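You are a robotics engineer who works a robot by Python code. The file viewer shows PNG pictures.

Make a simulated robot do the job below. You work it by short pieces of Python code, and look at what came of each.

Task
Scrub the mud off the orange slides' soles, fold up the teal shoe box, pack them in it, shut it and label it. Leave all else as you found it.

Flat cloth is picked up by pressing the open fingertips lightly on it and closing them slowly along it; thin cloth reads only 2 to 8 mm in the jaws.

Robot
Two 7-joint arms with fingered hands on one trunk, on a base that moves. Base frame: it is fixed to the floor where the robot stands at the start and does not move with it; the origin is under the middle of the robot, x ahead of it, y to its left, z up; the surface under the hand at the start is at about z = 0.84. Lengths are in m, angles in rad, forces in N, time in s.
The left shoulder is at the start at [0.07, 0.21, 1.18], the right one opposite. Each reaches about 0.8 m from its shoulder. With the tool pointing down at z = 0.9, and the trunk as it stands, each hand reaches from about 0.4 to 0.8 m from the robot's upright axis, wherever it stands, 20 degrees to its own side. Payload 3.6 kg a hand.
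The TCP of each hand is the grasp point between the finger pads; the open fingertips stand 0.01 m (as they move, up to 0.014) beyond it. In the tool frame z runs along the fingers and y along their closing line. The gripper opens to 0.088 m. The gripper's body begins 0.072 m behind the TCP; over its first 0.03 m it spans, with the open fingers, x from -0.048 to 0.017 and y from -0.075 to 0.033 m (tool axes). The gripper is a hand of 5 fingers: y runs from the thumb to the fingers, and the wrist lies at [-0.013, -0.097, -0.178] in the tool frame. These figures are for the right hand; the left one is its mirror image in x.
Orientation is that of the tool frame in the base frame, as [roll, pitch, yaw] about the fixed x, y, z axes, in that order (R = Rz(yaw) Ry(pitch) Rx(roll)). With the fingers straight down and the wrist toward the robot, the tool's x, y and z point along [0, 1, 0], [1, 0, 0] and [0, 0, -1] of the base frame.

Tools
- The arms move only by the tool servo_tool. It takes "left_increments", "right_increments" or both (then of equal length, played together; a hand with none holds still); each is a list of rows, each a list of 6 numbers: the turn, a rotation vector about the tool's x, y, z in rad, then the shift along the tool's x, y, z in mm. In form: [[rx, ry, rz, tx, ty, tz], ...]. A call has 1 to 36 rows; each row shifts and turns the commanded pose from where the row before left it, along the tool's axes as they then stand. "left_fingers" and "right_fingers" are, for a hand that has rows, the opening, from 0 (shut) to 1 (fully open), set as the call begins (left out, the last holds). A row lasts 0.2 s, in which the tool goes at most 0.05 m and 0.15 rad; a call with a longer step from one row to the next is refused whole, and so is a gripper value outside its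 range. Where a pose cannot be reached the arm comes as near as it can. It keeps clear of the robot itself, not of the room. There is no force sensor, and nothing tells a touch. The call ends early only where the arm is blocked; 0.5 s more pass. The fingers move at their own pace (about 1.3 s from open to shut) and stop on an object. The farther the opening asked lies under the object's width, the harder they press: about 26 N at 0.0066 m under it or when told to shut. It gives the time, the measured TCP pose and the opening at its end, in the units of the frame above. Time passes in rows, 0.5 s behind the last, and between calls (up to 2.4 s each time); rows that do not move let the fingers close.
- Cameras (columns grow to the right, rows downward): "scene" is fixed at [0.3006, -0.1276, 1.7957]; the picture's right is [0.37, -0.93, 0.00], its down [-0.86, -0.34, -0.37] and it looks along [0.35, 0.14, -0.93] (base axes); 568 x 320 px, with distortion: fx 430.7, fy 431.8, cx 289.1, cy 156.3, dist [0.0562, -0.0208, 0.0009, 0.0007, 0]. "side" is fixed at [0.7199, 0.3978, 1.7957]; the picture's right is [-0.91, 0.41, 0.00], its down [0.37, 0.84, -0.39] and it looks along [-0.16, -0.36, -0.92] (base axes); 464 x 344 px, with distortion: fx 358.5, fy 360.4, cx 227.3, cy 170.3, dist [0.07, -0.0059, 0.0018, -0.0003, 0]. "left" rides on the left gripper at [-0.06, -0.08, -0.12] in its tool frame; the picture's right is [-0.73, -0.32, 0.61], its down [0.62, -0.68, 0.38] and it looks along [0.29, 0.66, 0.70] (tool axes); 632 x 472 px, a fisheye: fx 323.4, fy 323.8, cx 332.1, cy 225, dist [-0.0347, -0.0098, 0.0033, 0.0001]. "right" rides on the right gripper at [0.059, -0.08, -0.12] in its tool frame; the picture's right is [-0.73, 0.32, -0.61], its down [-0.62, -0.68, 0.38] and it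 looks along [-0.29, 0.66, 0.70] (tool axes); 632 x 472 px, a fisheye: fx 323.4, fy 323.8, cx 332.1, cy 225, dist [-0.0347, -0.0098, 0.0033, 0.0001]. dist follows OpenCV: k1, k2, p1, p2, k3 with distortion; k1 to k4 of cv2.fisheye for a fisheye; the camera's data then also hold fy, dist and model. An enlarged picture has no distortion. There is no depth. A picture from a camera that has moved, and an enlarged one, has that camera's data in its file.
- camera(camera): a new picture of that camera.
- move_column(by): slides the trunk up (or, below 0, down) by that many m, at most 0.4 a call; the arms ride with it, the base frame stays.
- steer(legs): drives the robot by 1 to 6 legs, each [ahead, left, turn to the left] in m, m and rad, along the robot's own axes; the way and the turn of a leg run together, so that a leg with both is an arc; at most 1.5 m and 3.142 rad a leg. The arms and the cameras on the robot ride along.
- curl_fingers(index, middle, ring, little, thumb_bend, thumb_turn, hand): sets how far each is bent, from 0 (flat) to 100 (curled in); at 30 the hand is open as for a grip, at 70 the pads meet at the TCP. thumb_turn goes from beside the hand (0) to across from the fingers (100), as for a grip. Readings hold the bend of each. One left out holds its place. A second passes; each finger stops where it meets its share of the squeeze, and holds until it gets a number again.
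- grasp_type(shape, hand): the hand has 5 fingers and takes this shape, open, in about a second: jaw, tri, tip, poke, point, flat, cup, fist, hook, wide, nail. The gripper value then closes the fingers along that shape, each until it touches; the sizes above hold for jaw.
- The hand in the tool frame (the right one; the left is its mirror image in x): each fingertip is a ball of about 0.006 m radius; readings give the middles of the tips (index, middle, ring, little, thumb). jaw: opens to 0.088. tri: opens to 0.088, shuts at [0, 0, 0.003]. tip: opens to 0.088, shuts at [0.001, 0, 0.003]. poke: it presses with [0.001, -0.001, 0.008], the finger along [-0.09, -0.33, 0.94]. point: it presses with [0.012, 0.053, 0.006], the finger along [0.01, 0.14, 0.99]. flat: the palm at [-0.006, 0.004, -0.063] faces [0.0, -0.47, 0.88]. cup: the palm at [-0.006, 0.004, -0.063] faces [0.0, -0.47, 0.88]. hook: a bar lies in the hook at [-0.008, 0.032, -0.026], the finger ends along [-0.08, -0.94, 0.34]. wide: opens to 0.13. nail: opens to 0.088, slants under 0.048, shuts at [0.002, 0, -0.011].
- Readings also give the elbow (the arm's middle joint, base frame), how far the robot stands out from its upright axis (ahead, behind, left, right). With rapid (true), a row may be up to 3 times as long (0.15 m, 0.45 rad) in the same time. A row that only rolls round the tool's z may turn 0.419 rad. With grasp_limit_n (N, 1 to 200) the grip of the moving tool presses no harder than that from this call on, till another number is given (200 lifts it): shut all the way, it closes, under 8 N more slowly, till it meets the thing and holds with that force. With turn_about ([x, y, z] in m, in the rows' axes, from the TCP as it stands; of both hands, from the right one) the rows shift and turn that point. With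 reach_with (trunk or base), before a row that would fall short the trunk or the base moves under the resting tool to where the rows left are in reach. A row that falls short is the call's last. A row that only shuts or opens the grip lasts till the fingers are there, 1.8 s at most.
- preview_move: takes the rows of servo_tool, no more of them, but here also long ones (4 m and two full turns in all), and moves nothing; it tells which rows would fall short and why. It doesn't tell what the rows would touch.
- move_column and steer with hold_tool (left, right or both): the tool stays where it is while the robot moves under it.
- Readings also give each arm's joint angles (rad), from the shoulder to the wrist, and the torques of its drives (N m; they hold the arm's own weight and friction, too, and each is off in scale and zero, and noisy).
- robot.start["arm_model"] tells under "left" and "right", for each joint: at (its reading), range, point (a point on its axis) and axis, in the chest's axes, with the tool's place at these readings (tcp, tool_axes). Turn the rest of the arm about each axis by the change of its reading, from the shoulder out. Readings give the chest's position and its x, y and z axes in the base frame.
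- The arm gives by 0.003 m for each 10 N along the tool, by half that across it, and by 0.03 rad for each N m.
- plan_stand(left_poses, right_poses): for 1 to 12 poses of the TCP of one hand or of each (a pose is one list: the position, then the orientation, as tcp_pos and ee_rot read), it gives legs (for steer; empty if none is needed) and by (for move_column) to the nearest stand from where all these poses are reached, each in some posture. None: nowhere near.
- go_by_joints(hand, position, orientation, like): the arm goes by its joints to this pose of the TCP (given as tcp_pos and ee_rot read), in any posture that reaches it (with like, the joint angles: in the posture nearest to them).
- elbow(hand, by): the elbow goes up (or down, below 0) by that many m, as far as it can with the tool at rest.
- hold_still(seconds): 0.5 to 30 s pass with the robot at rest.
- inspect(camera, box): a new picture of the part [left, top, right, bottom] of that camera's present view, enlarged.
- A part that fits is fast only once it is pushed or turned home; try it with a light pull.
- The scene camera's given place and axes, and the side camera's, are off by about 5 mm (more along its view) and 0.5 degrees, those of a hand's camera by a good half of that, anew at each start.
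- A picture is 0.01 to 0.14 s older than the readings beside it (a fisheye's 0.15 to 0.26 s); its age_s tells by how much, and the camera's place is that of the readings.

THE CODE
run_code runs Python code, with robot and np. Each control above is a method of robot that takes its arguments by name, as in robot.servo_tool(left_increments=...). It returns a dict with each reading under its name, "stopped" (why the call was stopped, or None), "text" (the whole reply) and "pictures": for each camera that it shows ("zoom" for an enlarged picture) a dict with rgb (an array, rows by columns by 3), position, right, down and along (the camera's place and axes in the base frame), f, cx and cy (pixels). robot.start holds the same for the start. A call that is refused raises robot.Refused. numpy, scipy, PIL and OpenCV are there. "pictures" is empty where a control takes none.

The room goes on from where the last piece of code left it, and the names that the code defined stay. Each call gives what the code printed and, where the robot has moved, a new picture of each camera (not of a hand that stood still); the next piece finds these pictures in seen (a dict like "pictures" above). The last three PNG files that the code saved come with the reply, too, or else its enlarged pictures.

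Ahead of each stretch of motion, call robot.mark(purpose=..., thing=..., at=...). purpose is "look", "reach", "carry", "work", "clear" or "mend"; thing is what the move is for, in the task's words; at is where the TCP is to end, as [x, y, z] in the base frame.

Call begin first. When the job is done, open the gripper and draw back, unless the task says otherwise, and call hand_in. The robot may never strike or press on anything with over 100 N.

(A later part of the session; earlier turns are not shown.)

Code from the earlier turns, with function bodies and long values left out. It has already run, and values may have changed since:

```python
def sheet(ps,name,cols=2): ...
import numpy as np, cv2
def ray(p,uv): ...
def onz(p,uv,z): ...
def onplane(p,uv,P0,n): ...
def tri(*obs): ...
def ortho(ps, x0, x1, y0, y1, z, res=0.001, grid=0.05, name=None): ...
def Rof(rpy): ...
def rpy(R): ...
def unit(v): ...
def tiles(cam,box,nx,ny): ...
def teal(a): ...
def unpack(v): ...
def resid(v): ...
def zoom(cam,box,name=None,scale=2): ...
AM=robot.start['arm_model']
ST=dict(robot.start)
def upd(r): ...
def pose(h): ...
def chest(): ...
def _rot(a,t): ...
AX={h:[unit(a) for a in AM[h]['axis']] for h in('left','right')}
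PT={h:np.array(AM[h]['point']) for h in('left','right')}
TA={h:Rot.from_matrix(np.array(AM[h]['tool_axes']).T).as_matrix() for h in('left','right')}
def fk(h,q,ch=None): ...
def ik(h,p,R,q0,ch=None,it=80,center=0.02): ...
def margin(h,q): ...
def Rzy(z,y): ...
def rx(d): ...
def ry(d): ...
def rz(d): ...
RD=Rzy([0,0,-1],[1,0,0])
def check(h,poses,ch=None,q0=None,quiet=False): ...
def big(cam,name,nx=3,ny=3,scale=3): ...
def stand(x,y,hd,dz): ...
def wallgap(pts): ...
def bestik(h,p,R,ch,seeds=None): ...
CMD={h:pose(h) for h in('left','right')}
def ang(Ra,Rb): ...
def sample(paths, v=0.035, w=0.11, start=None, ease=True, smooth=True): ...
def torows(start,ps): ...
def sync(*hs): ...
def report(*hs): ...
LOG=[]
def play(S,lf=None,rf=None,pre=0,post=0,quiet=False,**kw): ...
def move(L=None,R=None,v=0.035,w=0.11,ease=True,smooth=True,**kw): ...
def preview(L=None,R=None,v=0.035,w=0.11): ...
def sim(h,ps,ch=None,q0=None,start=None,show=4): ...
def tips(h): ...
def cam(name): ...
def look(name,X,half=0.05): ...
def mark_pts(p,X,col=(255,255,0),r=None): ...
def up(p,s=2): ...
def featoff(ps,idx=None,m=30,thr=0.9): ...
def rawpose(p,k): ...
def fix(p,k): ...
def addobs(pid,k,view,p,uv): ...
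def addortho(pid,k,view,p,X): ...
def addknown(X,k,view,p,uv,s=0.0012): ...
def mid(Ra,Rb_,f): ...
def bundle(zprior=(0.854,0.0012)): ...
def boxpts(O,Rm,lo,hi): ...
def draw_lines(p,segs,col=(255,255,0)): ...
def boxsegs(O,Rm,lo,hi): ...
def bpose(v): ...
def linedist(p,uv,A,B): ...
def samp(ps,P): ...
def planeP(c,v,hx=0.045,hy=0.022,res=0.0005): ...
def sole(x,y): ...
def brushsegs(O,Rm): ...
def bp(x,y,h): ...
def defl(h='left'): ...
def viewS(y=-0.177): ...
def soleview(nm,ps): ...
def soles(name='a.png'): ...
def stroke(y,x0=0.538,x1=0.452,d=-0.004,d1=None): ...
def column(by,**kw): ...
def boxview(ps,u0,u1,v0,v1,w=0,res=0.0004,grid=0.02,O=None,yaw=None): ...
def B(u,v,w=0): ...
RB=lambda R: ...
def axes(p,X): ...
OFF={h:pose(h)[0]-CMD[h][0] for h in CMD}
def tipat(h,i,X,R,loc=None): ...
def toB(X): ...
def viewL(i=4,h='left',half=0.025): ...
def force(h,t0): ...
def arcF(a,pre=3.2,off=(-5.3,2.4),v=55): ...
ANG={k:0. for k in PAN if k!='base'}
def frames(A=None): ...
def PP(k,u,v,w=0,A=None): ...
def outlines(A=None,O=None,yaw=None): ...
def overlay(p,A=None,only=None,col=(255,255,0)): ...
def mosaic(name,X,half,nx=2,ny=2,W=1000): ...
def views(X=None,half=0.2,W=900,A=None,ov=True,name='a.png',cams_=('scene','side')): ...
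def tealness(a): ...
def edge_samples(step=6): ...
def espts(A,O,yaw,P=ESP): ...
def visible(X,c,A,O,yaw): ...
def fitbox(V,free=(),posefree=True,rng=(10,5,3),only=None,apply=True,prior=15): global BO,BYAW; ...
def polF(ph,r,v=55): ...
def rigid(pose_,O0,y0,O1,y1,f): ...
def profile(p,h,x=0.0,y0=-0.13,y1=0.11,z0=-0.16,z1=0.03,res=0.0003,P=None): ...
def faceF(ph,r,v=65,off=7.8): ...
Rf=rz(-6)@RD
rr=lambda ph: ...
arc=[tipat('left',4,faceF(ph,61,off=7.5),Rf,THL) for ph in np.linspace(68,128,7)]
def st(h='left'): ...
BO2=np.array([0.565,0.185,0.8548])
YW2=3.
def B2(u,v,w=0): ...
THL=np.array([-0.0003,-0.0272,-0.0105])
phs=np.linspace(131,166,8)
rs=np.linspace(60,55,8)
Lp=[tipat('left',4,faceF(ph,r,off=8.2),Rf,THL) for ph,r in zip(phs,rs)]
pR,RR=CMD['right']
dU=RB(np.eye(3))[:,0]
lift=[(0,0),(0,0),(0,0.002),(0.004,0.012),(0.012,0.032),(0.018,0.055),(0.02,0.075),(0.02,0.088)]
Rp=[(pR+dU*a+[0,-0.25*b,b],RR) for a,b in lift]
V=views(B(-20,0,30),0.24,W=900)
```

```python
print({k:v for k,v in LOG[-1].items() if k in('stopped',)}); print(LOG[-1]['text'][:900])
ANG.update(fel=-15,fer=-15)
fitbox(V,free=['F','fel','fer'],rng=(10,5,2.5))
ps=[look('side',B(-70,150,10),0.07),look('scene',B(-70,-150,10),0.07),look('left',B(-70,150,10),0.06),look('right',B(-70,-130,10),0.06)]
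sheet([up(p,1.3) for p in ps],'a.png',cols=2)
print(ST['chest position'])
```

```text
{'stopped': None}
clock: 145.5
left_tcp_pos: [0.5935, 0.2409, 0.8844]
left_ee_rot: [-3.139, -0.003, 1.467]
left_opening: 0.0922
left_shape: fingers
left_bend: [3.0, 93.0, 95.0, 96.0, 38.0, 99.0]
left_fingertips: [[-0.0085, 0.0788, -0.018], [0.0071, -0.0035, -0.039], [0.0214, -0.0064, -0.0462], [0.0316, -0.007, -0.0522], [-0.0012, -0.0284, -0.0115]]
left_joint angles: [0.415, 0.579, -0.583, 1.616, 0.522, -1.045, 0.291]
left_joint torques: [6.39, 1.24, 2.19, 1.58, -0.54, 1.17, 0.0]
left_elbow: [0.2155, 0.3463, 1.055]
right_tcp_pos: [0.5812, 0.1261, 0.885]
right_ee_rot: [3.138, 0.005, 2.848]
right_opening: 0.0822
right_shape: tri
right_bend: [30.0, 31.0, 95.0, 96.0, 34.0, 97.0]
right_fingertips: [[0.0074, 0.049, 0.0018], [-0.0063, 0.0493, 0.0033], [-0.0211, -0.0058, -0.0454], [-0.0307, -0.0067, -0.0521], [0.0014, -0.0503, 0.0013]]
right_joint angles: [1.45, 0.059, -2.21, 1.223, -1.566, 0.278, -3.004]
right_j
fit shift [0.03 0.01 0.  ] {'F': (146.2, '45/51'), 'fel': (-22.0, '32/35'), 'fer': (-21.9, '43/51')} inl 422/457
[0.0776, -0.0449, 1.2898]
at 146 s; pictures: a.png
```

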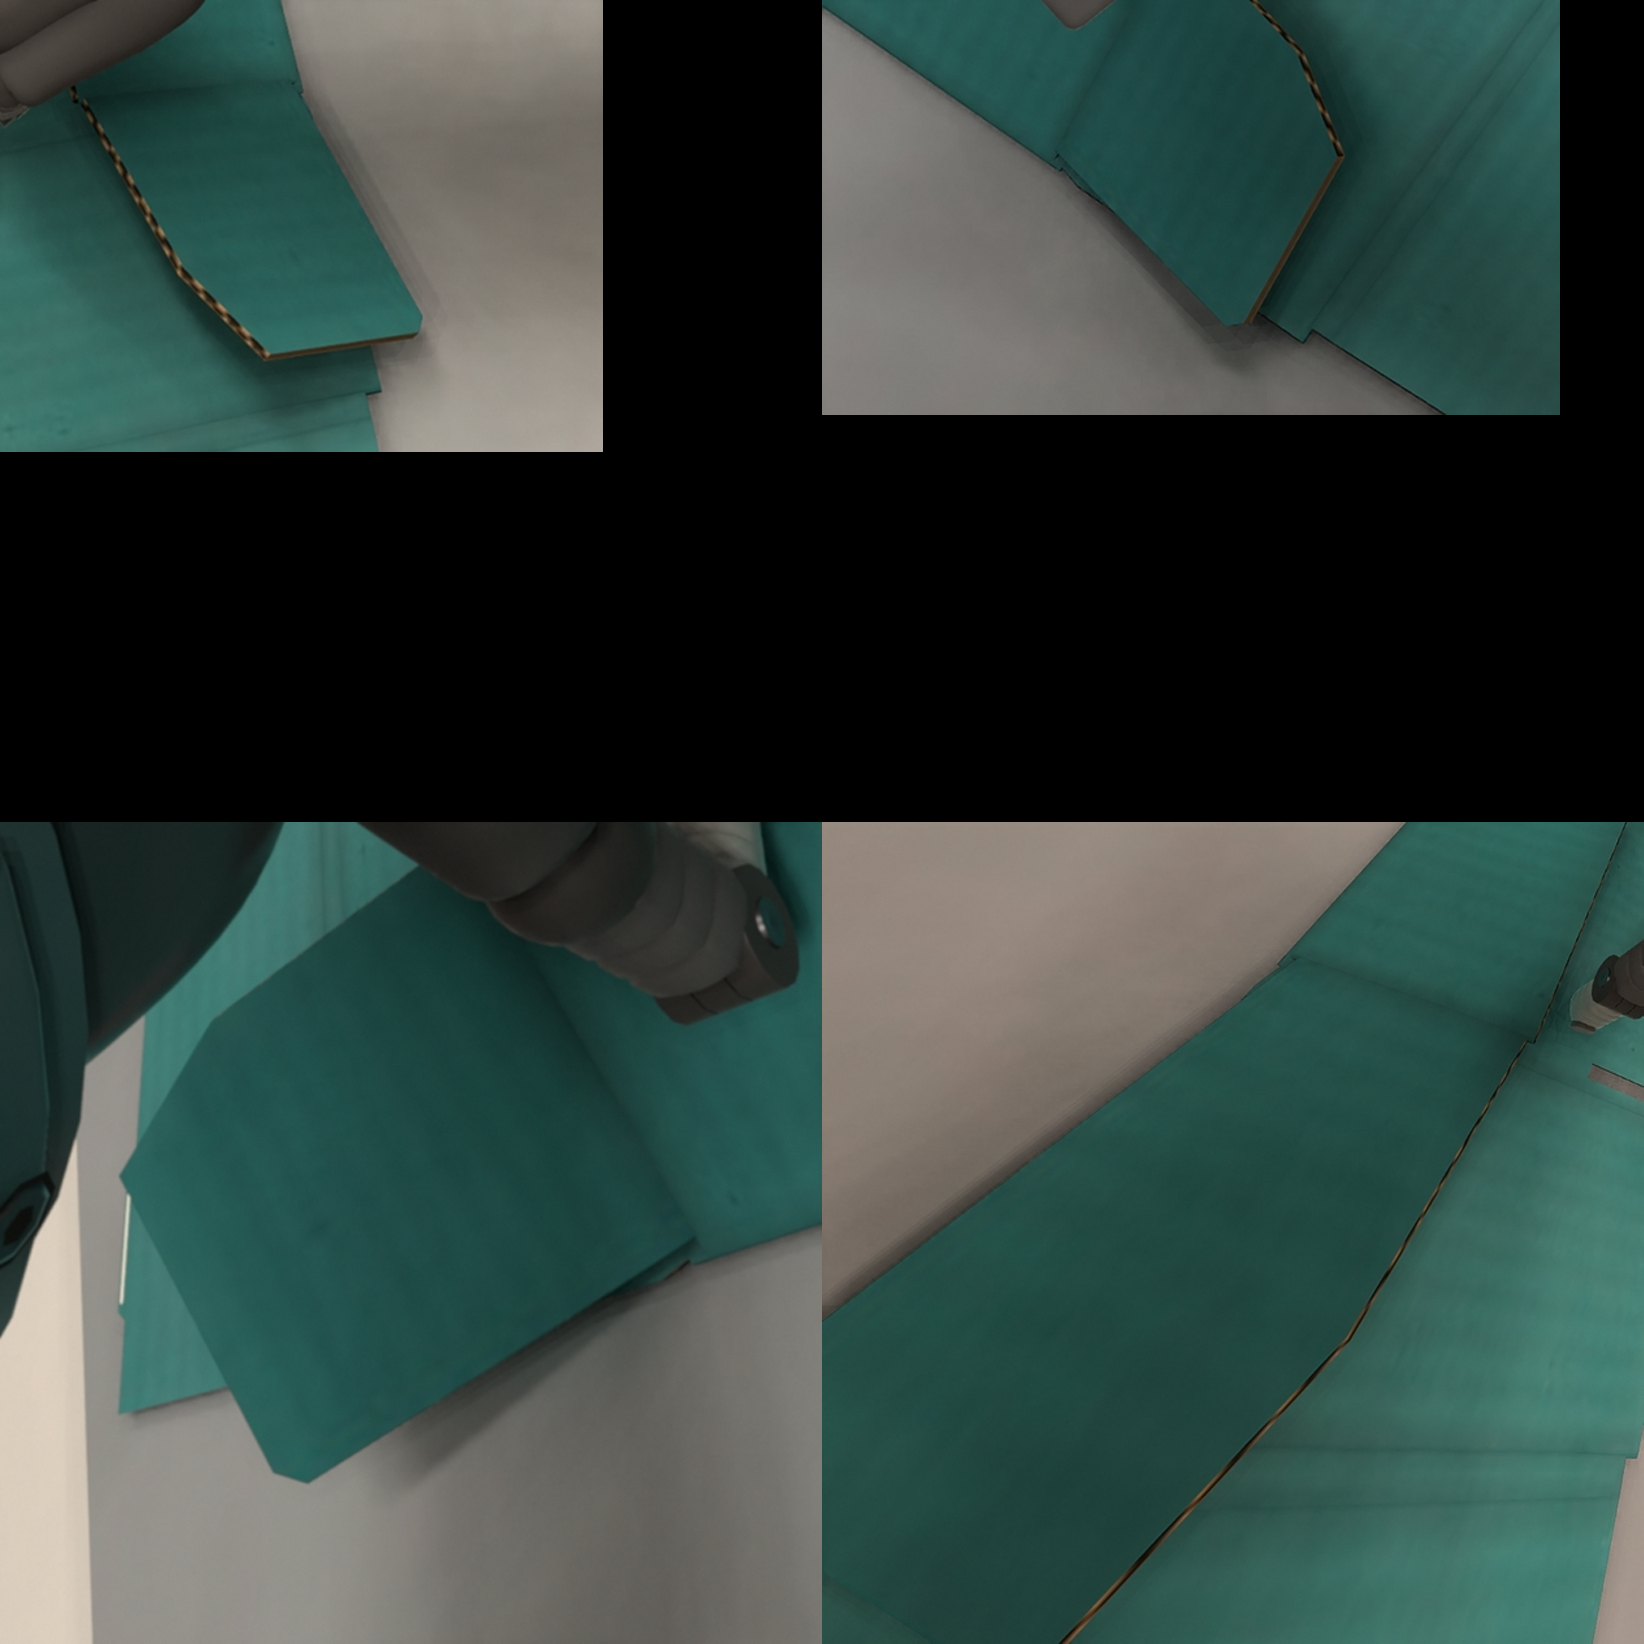

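```python
print(LOG[-1]['text'][900:])
for l in LOG[-3:]: print([x for x in l['text'].split('\n') if 'short' in x or 'row' in x])
X=B(-78,113,2)
ps=[look('left',X,0.018),look('right',B(-78,-113,2),0.018)]
sheet([up(p,1.3) for p in ps]+[up(overlay(p),1.3) for p in ps],'a.png',cols=2)
```

```text
oint torques: [17.38, -0.95, 4.35, -1.46, -0.09, -0.82, 0.01]
right_elbow: [0.4777, -0.1871, 1.2354]
right hand out of reach, approached as far as the arm can: row 5 (row 5: joint 7 at its end (1 is at the shoulder); short by 0.005 m and 0.0 rad)
left joints allow a turn about the tool's z of: [1.571, -1.047]
right joints allow a turn about the tool's z of: [0.0, 0.0]
trunk travel left (down, up): [-0.827, 0.113]
robot x, y, heading: [0.0753, -0.0436, 0.153]
stands out: [0.637, 0.267, 0.443, 0.279]
chest position: [0.0776, -0.0449, 1.2898]
chest axes: [[0.9882, 0.1531, 0.0], [-0.1531, 0.9882, -0.0009], [-0.0002, 0.0009, 1.0]]
[]
[]
['right hand out of reach, approached as far as the arm can: row 5 (row 5: joint 7 at its end (1 is at the shoulder); short by 0.005 m and 0.0 rad)']
at 146 s; pictures: a.png
```

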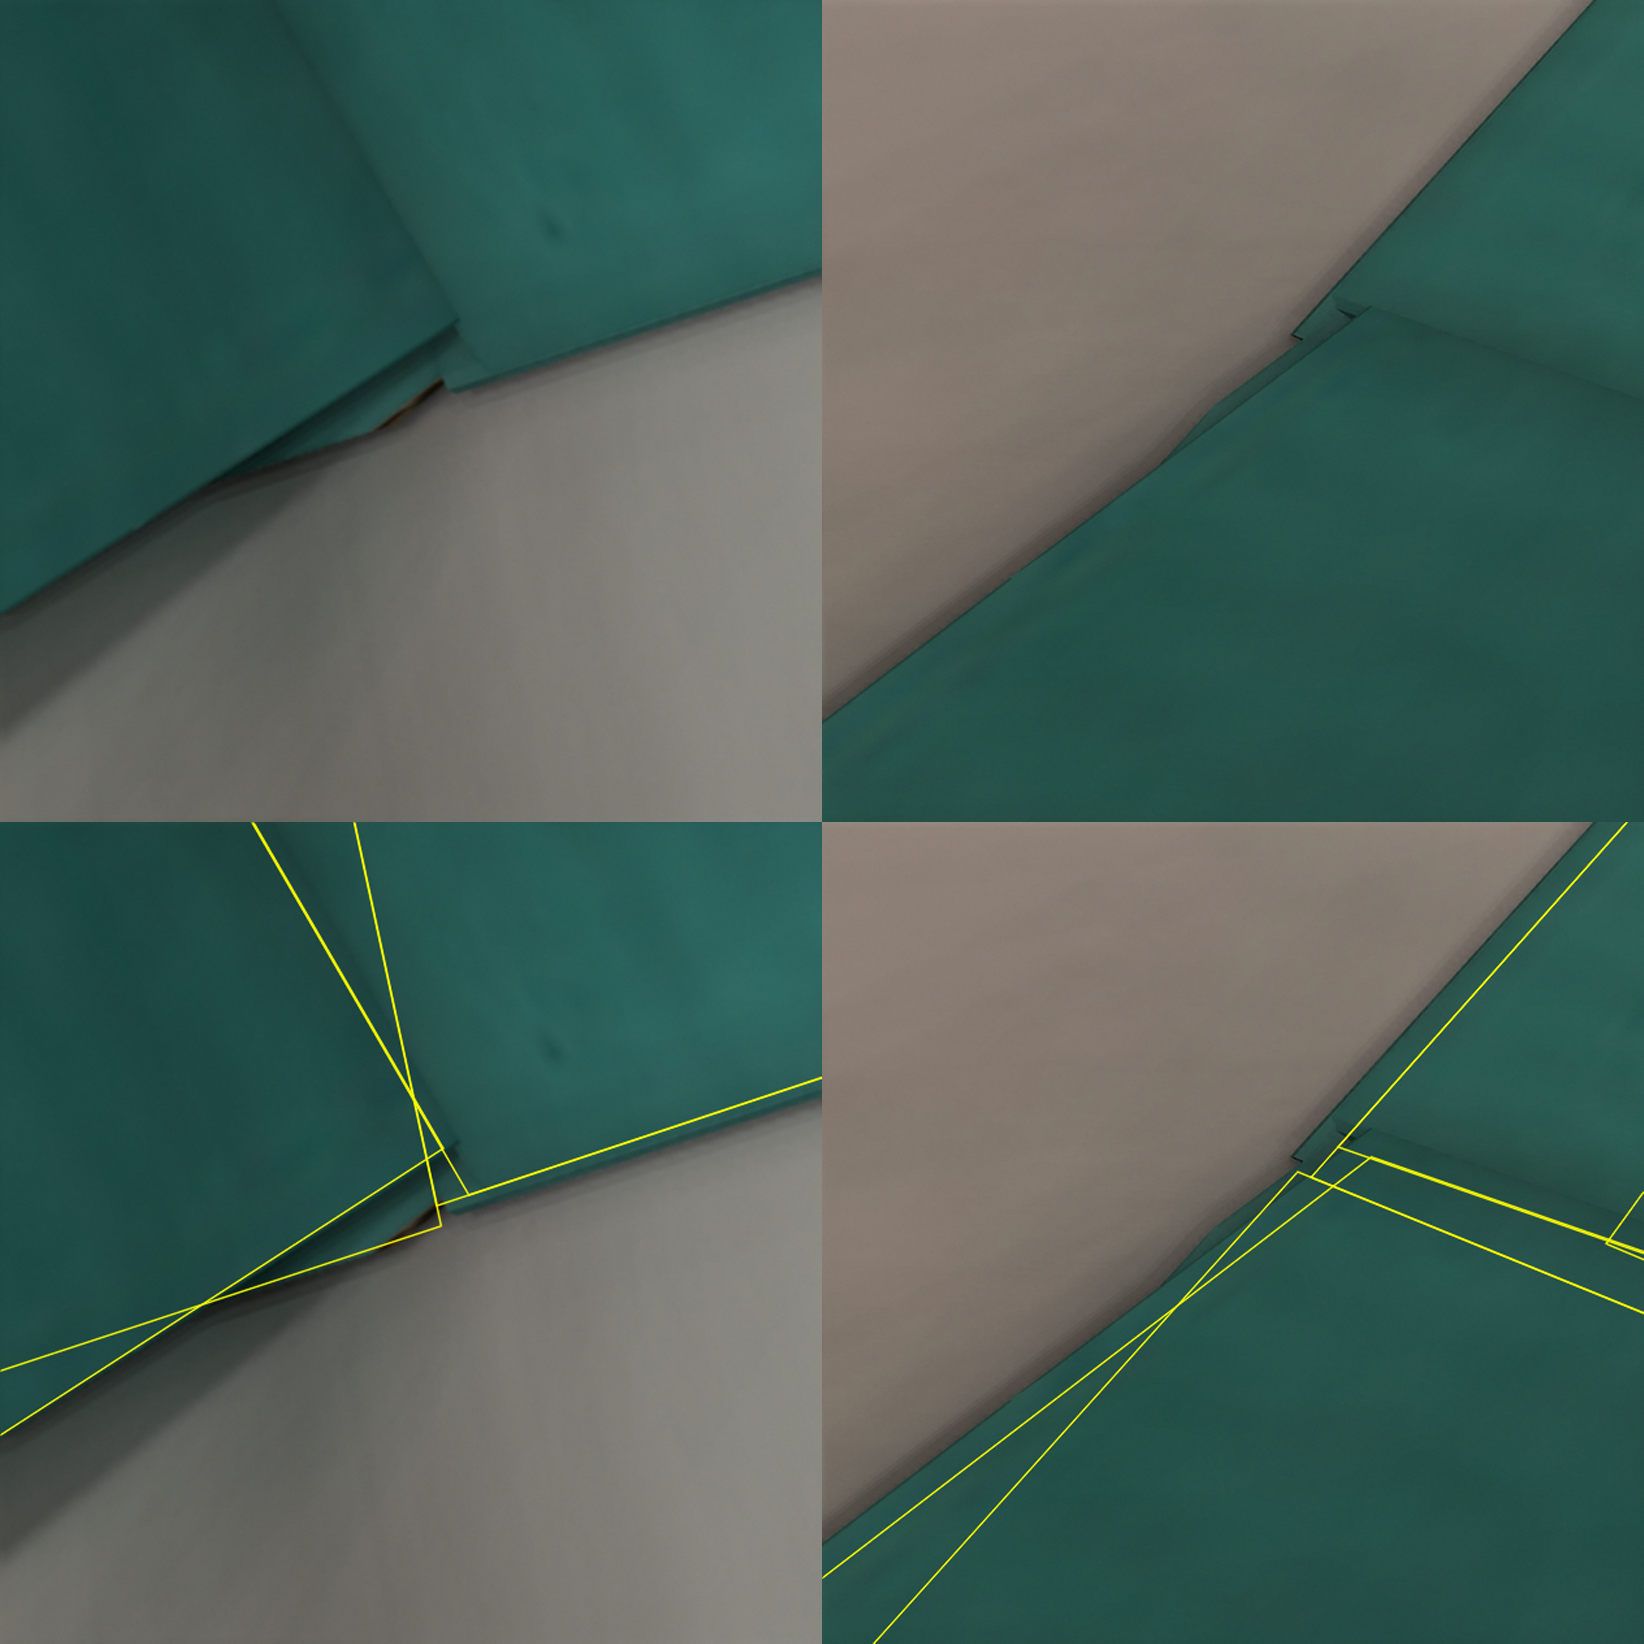

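```python
_play0=play
def play(S,lf=None,rf=None,pre=0,post=0,quiet=False,**kw):
    S={h:[CMD[h]]*pre+list(ps)+[ps[-1]]*post for h,ps in S.items()}
    N=len(next(iter(S.values()))); nc=int(np.ceil(N/36)); L=int(np.ceil(N/nc))
    for a in range(0,N,L):
        args=dict(kw)
        for h,ps in S.items(): args[h+'_increments']=torows(CMD[h],ps[a:a+L])
        if a==0:
            if lf is not None: args['left_fingers']=lf
            if rf is not None: args['right_fingers']=rf
        r=upd(robot.servo_tool(**args)); LOG.append({k:v for k,v in r.items() if k!='pictures'})
        for h,ps in S.items(): CMD[h]=ps[a:a+L][-1]
        bad=[x for x in r['text'].split('\n') if 'short by' in x or 'out of reach' in x or 'blocked' in x]
        if r['stopped'] or bad:
            print(bad); report(*S)
            for h in S: p,R=pose(h); CMD[h]=(p-OFF[h],R)
            raise RuntimeError('stopped')
    if not quiet: report(*S)
    return r
def prev(S):
    N=len(next(iter(S.values()))); k=int(np.ceil(N/36))
    r=robot.preview_move(**{h+'_increments':torows(CMD[h],ps[::-1][::k][::-1]) for h,ps in S.items()})
    t=' | '.join(l for l in r['text'].split('\n') if 'fingertips at' not in l); print(N,'rows;',t); return 'every row is in reach' in t
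CMD['left']=Lp[4]; p,R=pose('right'); CMD['right']=(p-OFF['right'],R)
print((pose('left')[0]-CMD['left'][0])*1e3)
Rh=RB(rz(68)@RD)
hold=[(B(22,-38,24),Rh),(B(26,-38,-1.5),Rh)]
preview(R=hold)
# left ear sweep
IJ=np.array([-0.005,0.049,0.002])
def earF(e,s=1,r=52,w=33,u0=-85): 
    a=np.radians(e); return B(u0+r*np.sin(a)-8.5*np.cos(a),s*(110.4+r*np.cos(a)+8.5*np.sin(a)),w)
Re=RB(rz(4)@RD)
back=[tipat('left',4,faceF(ph,r,off=8.2),Rf,THL) for ph,r in((132,57),(116,56),(100,56),(85,57),(68,60))]
toear=[tipat('left',4,B(-150,75,92),Rf,THL),tipat('left',0,B(-118,150,92),Re,IJ),tipat('left',0,B(-130,164,66),Re,IJ),tipat('left',0,B(-124,164,35),Re,IJ)]
sweep=[tipat('left',0,earF(e),Re,IJ) for e in range(0,136,15)]
sim('left',back+toear+sweep,show=4); preview(L=back+toear+sweep)
```

```text
[0.1644 1.2735 5.5247]
5 rows; every row is in reach
   left [0.492 0.267 0.924] e 0.000 0.00 m 0.37 g 0.05 [ 0.16  0.93 -0.5   2.05  0.6  -1.05  0.48]
   left [0.447 0.372 0.923] e 0.000 0.00 m 0.55 g 0.02 [-0.08  1.33 -0.39  1.96  0.95 -0.62  0.32]
   left [0.531 0.315 0.89 ] e 0.000 0.00 m 0.54 g 0.05 [ 0.28  0.91 -0.57  1.74  0.77 -0.87  0.23]
   left [0.514 0.271 0.89 ] e 0.000 0.00 m 0.48 g 0.06 [ 0.24  0.88 -0.6   1.88  0.63 -0.93  0.39]
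left worst err 0.000 0.00 margin 0.35 gap 0.02
14 rows; every row is in reach
at 146 s; pictures: scene, side
```

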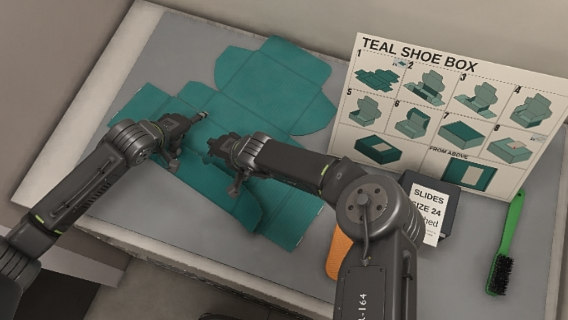

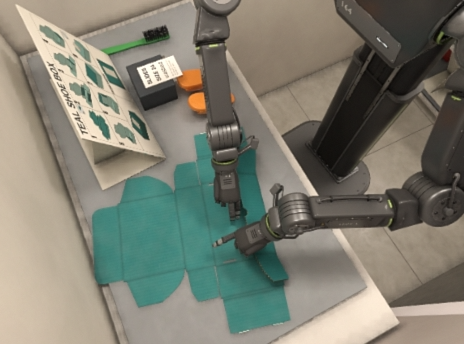

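```python
pm=pose('left')[0]-OFF['left']-np.array([-0.0006,0,0.0014]); d=Lp[4][0]-Lp[3][0]; f=np.clip((pm-Lp[3][0])@d/(d@d),0,1); print('f',f)
CMD['left']=(Lp[3][0]+f*d,Rf)
robot.mark(purpose='reach',thing='base of the teal shoe box (hold it down)',at=[float(a) for a in hold[-1][0]])
move(R=hold,v=[0.02,0.009],w=0.13)
THL=np.array([-0.0005,-0.0265,-0.011])
Re0=RB(rz(12)@RD)
back=[tipat('left',4,faceF(ph,r,off=8.2),Rf,THL) for ph,r in((132,57),(116,56),(100,56),(85,57),(68,60))]+[tipat('left',4,B(-138,78,78),Rf,THL),tipat('left',4,B(-175,125,104),Re0,THL)]
robot.mark(purpose='clear',thing='front wall of the teal shoe box',at=[float(a) for a in back[-1][0]])
move(L=back,v=[0.02]*5+[0.025,0.035],post=0)
upd(robot.grasp_type(shape='jaw',hand='left'))
ANG.update(F=75,fel=-5,fer=-5)
V=views(B(-40,0,30),0.24,W=900); fitbox(V,free=['F','fel','fer'],rng=(10,5,2.5)); sheet([overlay(p) for p in V],'a.png'); print(np.round(toB(tips('right')),1))
```

```text
f 0.32215081957142705
right tcp [0.6035 0.1301 0.8622] off mm [0.5 1.3 8.9] rot [ 0.017 -0.017  0.002] open 0.0814 q [ 1.28  0.06 -2.04  1.12 -2.15  0.43 -2.4 ] elbow [0.4655, -0.1901, 1.1947] gap 0.13
left tcp [0.4711 0.3332 0.9455] off mm [ 2.8  1.4 -2. ] rot [ 0.007 -0.005 -0.004] open 0.0896 q [-0.03  1.06 -0.26  2.07  0.7  -1.    0.47] elbow [0.0988, 0.4366, 1.1338] gap 0.06
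fit shift [-0.02  0.12 -0.02] {'F': (75.9, '40/40'), 'fel': (-7.5, '25/28'), 'fer': (-8.1, '35/36')} inl 476/502
[[ 39.3  12.3   7.7]
 [ 53.9   8.6   7.4]
 [ 44.8 -50.2  53.6]
 [ 53.2 -54.7  60.3]
 [  9.  -81.6   5.6]]
at 155 s; pictures: scene, right, left, side, a.png
```

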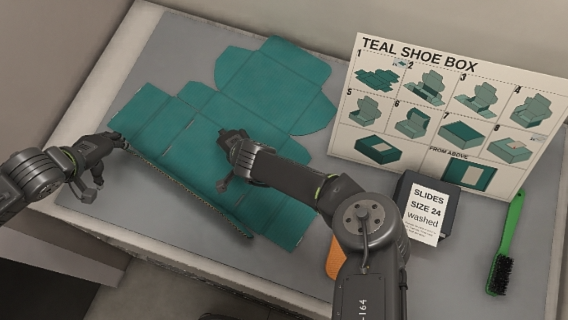

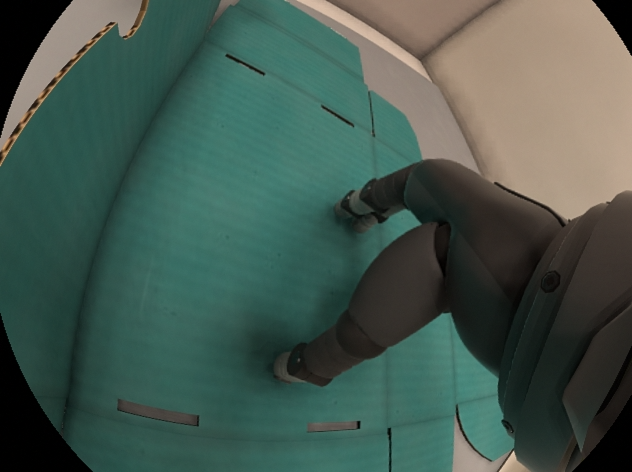

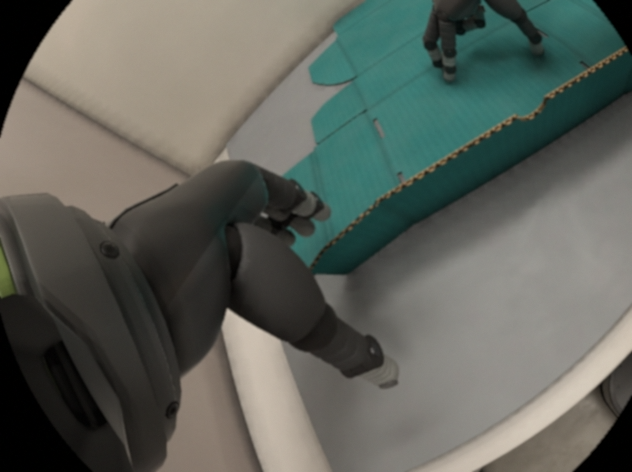

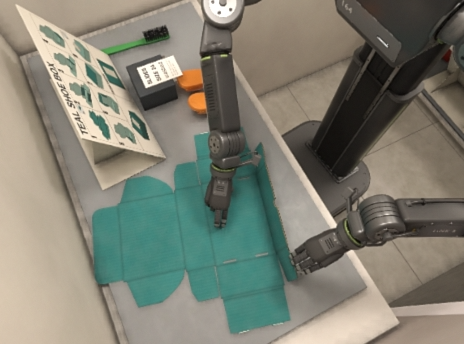

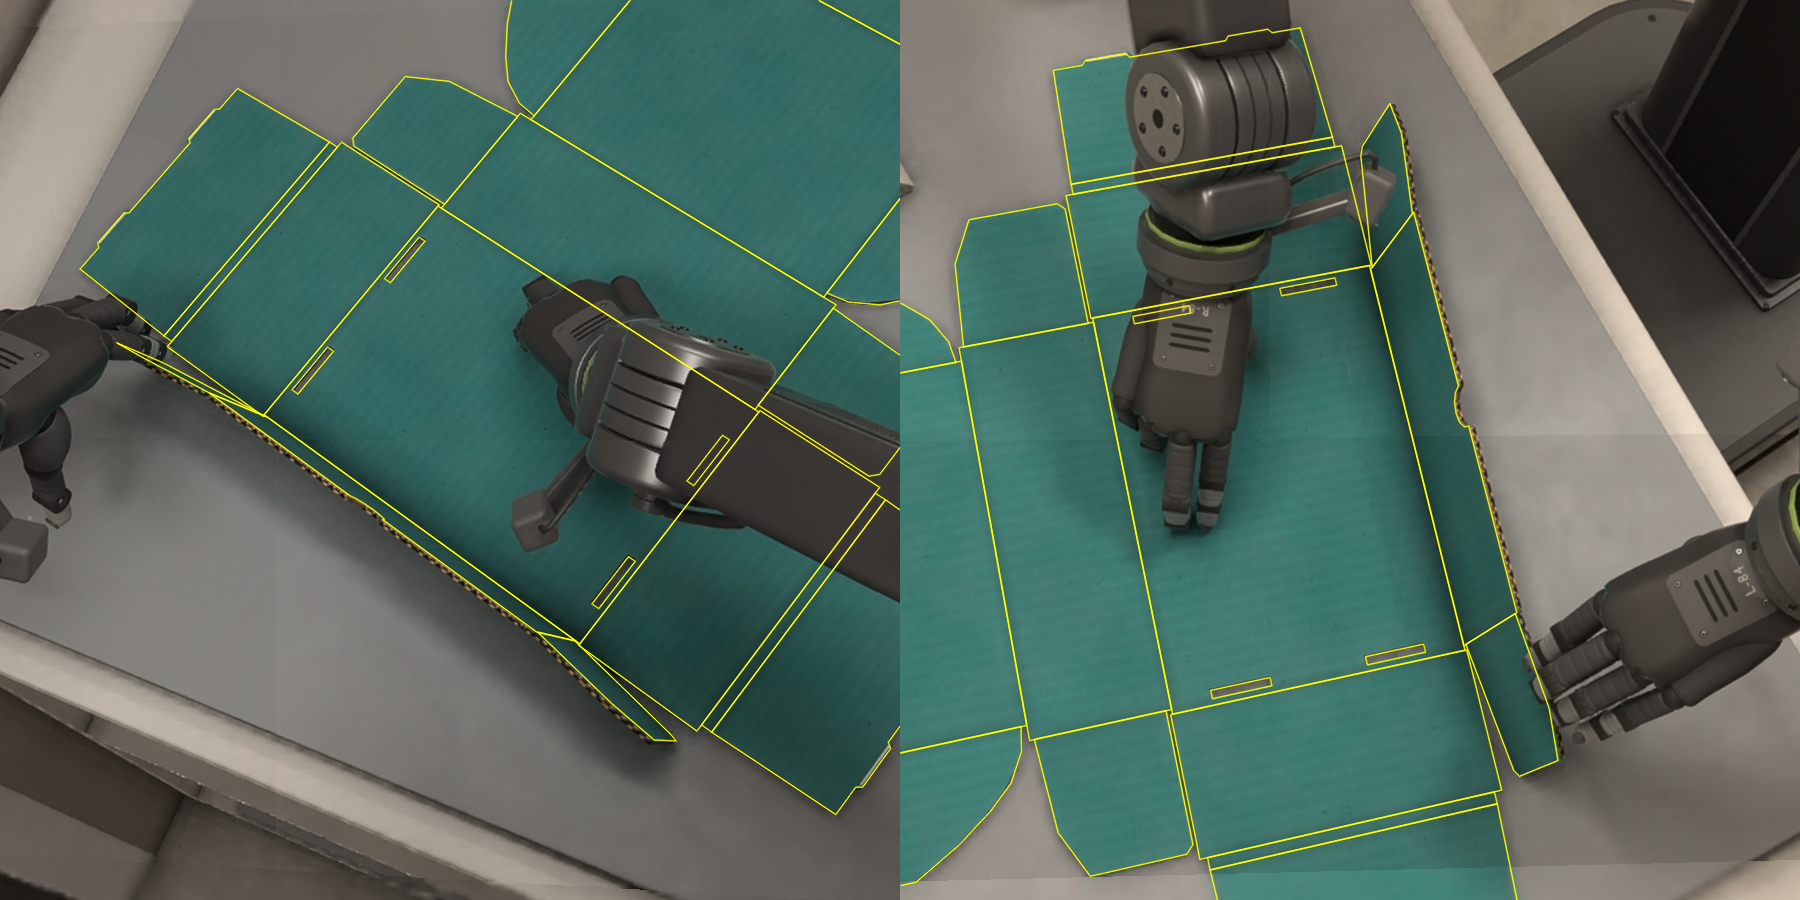

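```python
CMD['left']=(CMD['left'][0]+[0.001,0.001,-0.0015],CMD['left'][1])
IJ=np.array(ST['left_fingertips'][0]); print(np.round(toB(tips('left')),1))
Re=RB(RD)
toear=[tipat('left',0,B(-128,158,82),Re0,IJ),tipat('left',0,B(-131,162,60),Re0,IJ),tipat('left',0,B(-122,163,36),Re0,IJ)]
es=np.arange(0,136,15)
sweep=[tipat('left',0,earF(e),RB(rz(12*(1-e/135))@RD),IJ) for e in es]
if preview(L=toear+sweep):
    robot.mark(purpose='work',thing='left front ear of the teal shoe box',at=[float(a) for a in sweep[-1][0]])
    move(L=toear+sweep,v=[0.025]*3+[0.018]*len(es),post=1)
print(np.round(toB(tips('left')),1))
ANG.update(fel=130)
V=views(B(-40,0,30),0.24,W=900); fitbox(V,free=['F','fel'],rng=(10,5,2.5)); sheet([overlay(p) for p in V],'a.png')
```

```text
[[ -97.4  137.8   88.1]
 [-103.7  152.2   86. ]
 [-109.7  163.9   88.1]
 [-117.8  176.2  102. ]
 [-195.8  121.7   88.5]]
8 rows; every row is in reach
left tcp [0.5164 0.2726 0.8893] off mm [ 2.9 -1.7 -0.4] rot [ 0.003 -0.003  0.002] open 0.0855 q [ 0.19  0.83 -0.51  1.86  0.68 -0.94  0.22] elbow [0.1475, 0.3974, 1.0824] gap 0.07
[[ -42.3   78.4   32.4]
 [ -40.3   92.2   31.6]
 [ -39.9  106.3   34.5]
 [ -42.2  120.1   51.2]
 [-140.1   82.5   32.6]]
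fit shift [-0.1  -0.1   0.01] {'F': (78.8, '29/29'), 'fel': (141.3, '26/42')} inl 434/475
at 162 s; pictures: scene, left, side, a.png
```

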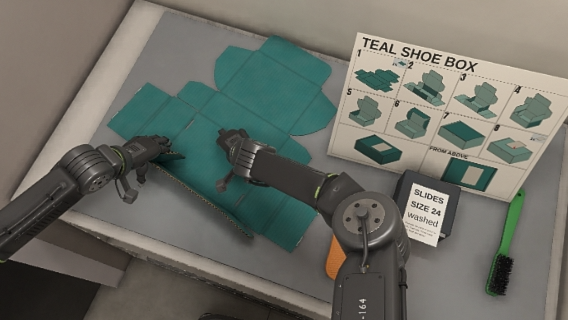

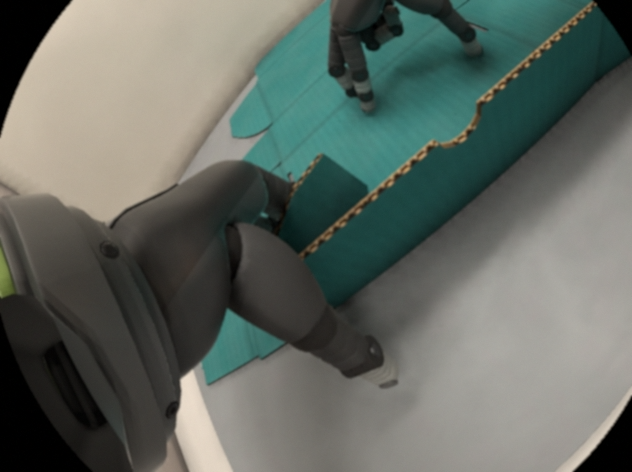

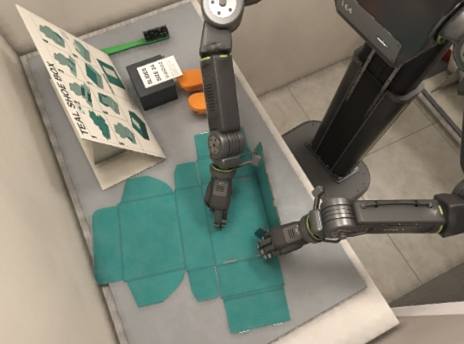

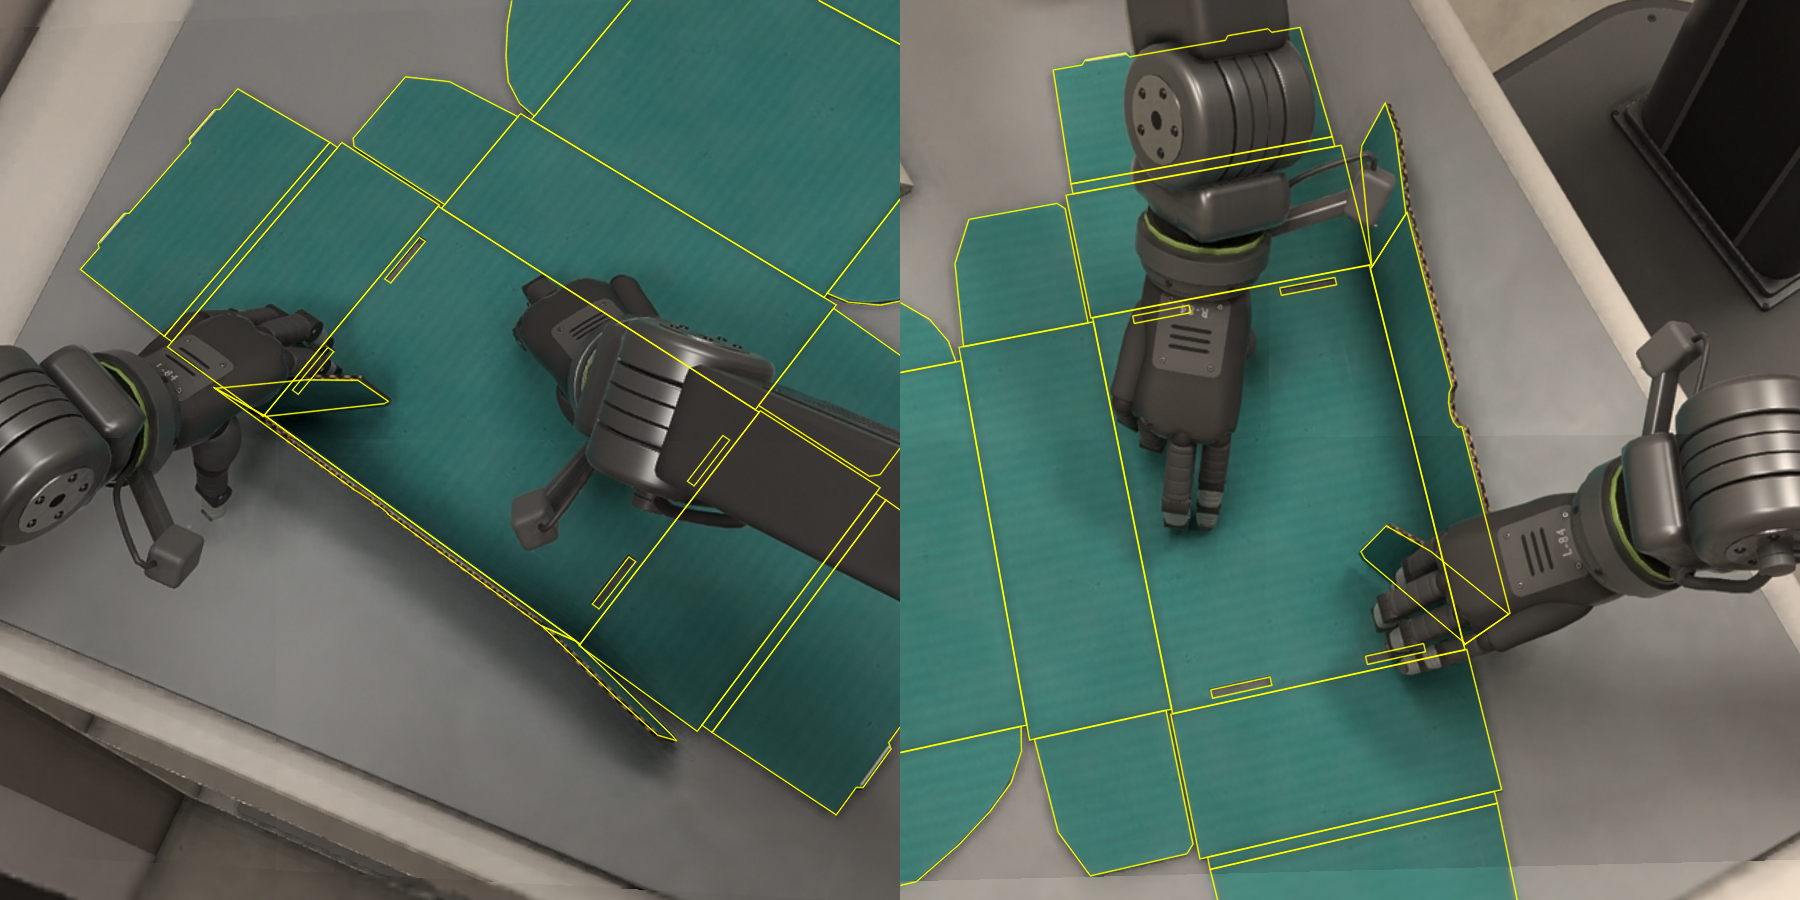

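```python
Rp_=RB(ry(-6)@RD)
print('tool z in box',np.round(RB(np.eye(3)).T@Rp_[:,2],2))
P=[(B(-83,66,37)-OFF['left']-[0.001,-0.001,0],Rp_)]
robot.mark(purpose='work',thing='left front ear of the teal shoe box',at=[float(a) for a in P[-1][0]])
move(L=P,v=0.005,w=0.03,lf=0.0,post=3,grasp_limit_n=10)
print(np.round(toB(tips('left')),1),ST['left_bend'])
ANG.update(fel=170,F=82)
V=views(B(-40,0,30),0.24,W=900); fitbox(V,free=['F','fel'],rng=(8,4,2.5)); sheet([overlay(p) for p in V],'a.png')
sheet([look('left',B(-80,60,50),0.06),look('right',B(-80,60,50),0.06)],'b.png')
```

```text
tool z in box [ 0.1  -0.   -0.99]
left tcp [0.5188 0.2536 0.89  ] off mm [ 1.3 -1.3 -1.5] rot [ 0.006 -0.002  0.004] open 0.0389 q [ 0.13  0.8  -0.48  1.91  0.57 -0.86  0.27] elbow [0.1342, 0.387, 1.0748] gap 0.08
[[-37.6  60.6  35.5]
 [-57.4  74.5  34.1]
 [-68.5  88.   36.5]
 [-77.9 100.9  45.9]
 [-97.7  65.3  30.3]] [33.0, 52.0, 62.0, 70.0, 63.0, 100.0]
fit shift [0.02 0.05 0.  ] {'F': (85.8, '26/27'), 'fel': (170.9, '1/1')} inl 409/432
at 170 s; pictures: scene, left, side, a.png, b.png
```

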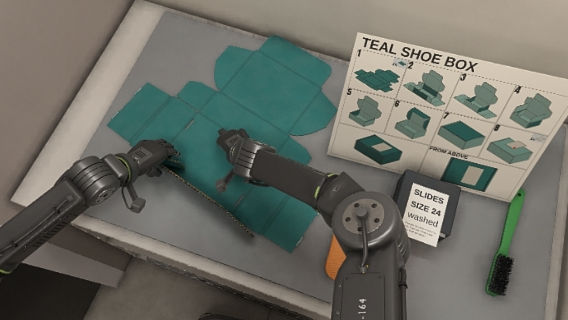

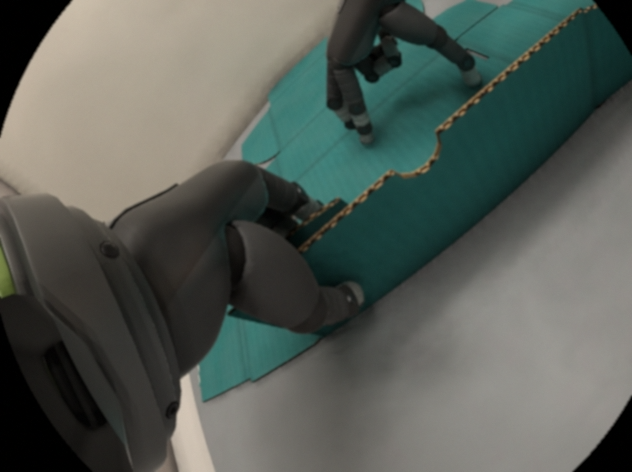

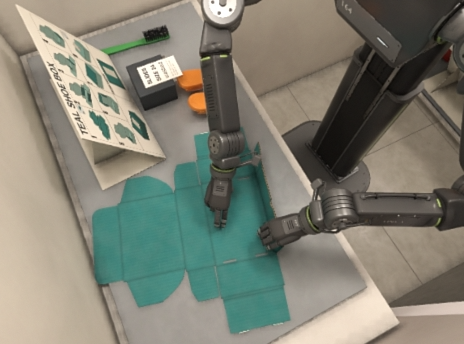

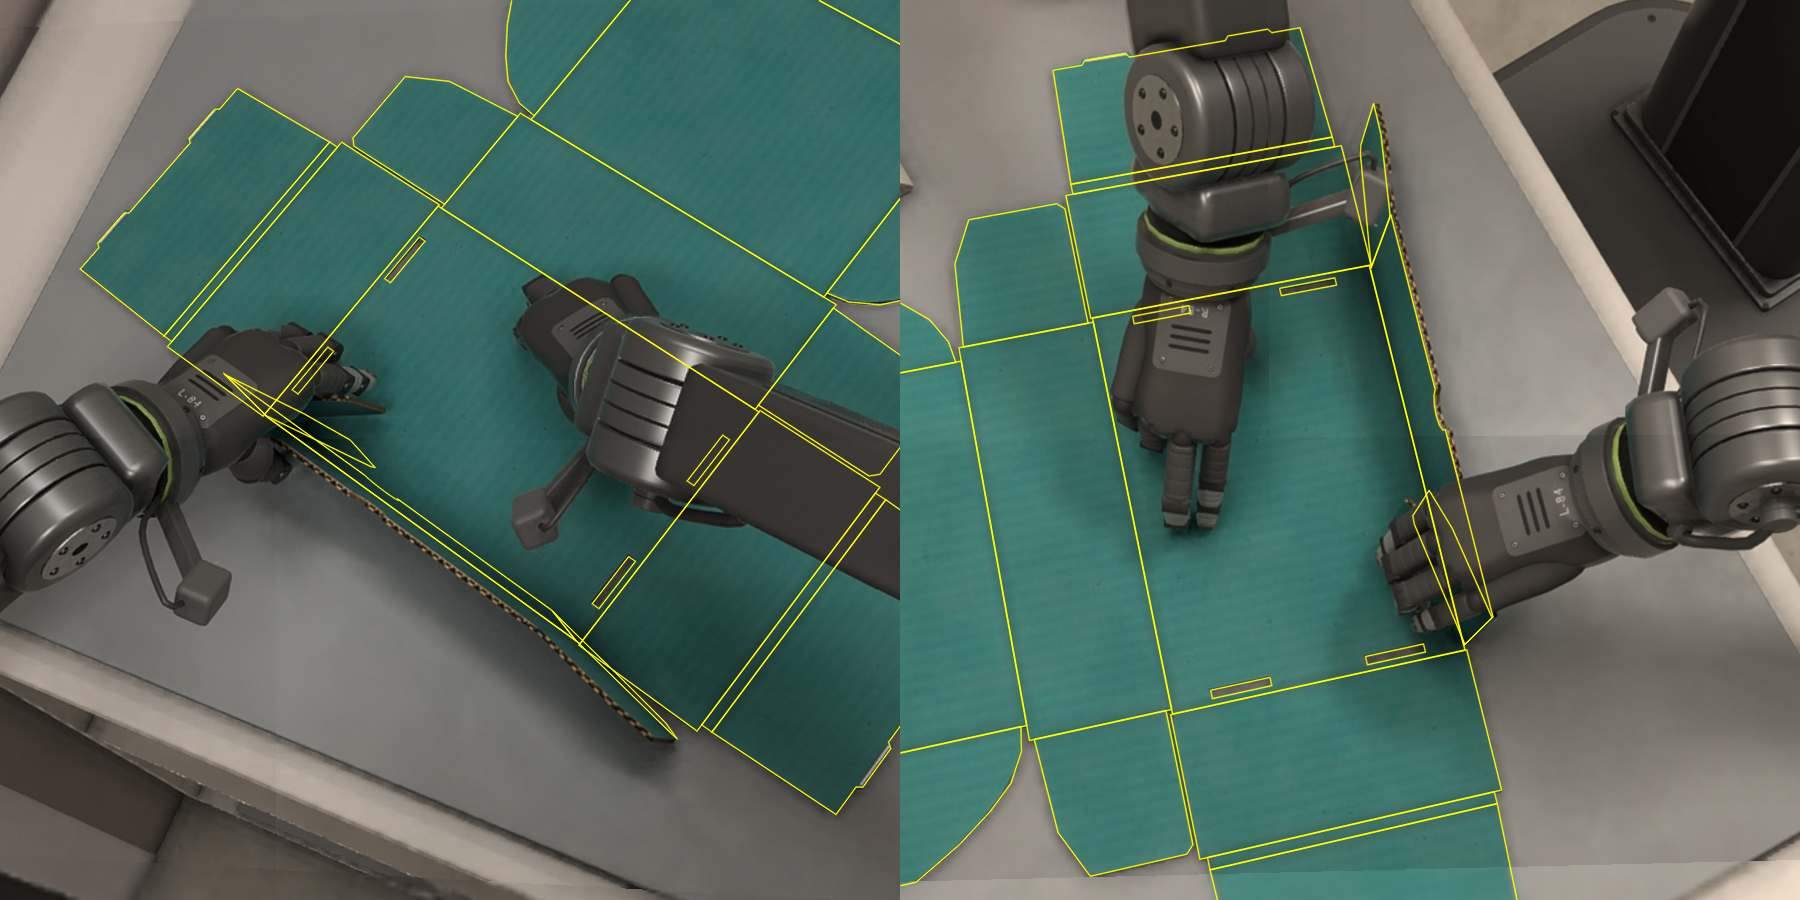

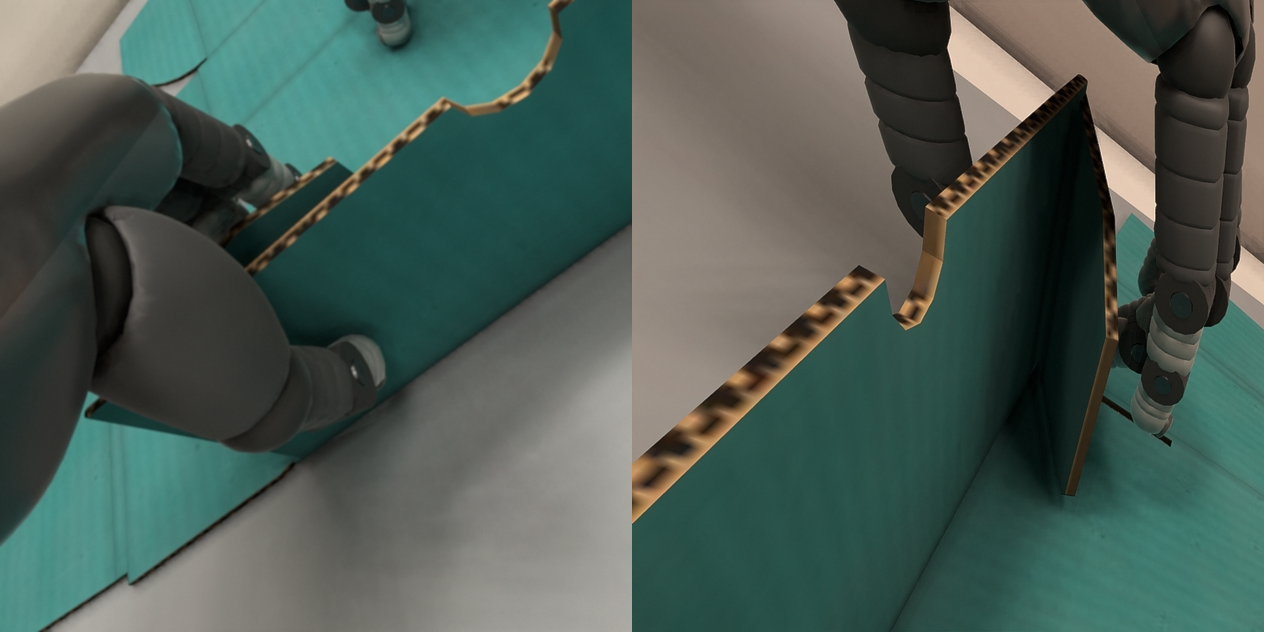

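```python
pr=look('right',B(-70,40,45),0.09); ps=look('scene',B(-70,70,45),0.07)
ANG.update(fel=152,F=78)
fitbox([pr,ps]+V,free=['F','fel'],rng=(6,4,2),posefree=False)
sheet([up(overlay(pr,only=['F','fel']),1.4),up(overlay(ps,only=['F','fel']),2)],'a.png')
print(LOG[-1]['text'][:1500])
```

```text
fit shift [0. 0. 0.] {'F': (77.8, '3/3'), 'fel': (149.8, '21/42')} inl 463/517
clock: 165.5
left_tcp_pos: [0.5188, 0.2536, 0.89]
left_ee_rot: [3.036, -0.006, 1.354]
left_opening: 0.0389
left_shape: jaw
left_bend: [33.0, 52.0, 62.0, 70.0, 63.0, 100.0]
left_fingertips: [[-0.0049, 0.0455, 0.0045], [0.009, 0.0257, 0.0039], [0.0226, 0.015, 0.0004], [0.0356, 0.0067, -0.0098], [0.0, -0.0148, 0.0034]]
left_joint angles: [0.126, 0.799, -0.485, 1.908, 0.569, -0.86, 0.271]
left_joint torques: [5.48, 4.74, 3.87, 4.01, -0.03, 0.62, -0.02]
left_elbow: [0.1342, 0.387, 1.0748]
right_tcp_pos: [0.6054, 0.132, 0.8638]
right_ee_rot: [3.119, 0.004, 2.539]
right_opening: 0.0787
right_shape: tri
right_bend: [30.0, 30.0, 95.0, 96.0, 38.0, 97.0]
right_fingertips: [[0.0074, 0.049, 0.0018], [-0.0068, 0.0505, 0.0026], [-0.0211, -0.0058, -0.0454], [-0.0307, -0.0067, -0.0521], [0.0001, -0.0469, 0.0012]]
right_joint angles: [1.288, 0.059, -2.039, 1.122, -2.155, 0.429, -2.4]
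right_joint torques: [4.68, 0.11, -2.2, -0.4, 0.81, 1.96, 0.05]
right_elbow: [0.4648, -0.1905, 1.1938]
left joints allow a turn about the tool's z of: [3.491, -1.222]
trunk travel left (down, up): [-0.827, 0.113]
robot x, y, heading: [0.0753, -0.0436, 0.153]
stands out: [0.604, 0.267, 0.5, 0.278]
chest position: [0.0784, -0.0446, 1.291]
chest axes: [[0.9882, 0.1532, 0.0], [-0.1532, 0.9882, -0.0007], [-0.0001, 0.0007, 1.0]]
at 173 s; pictures: none, as the robot has not moved
```

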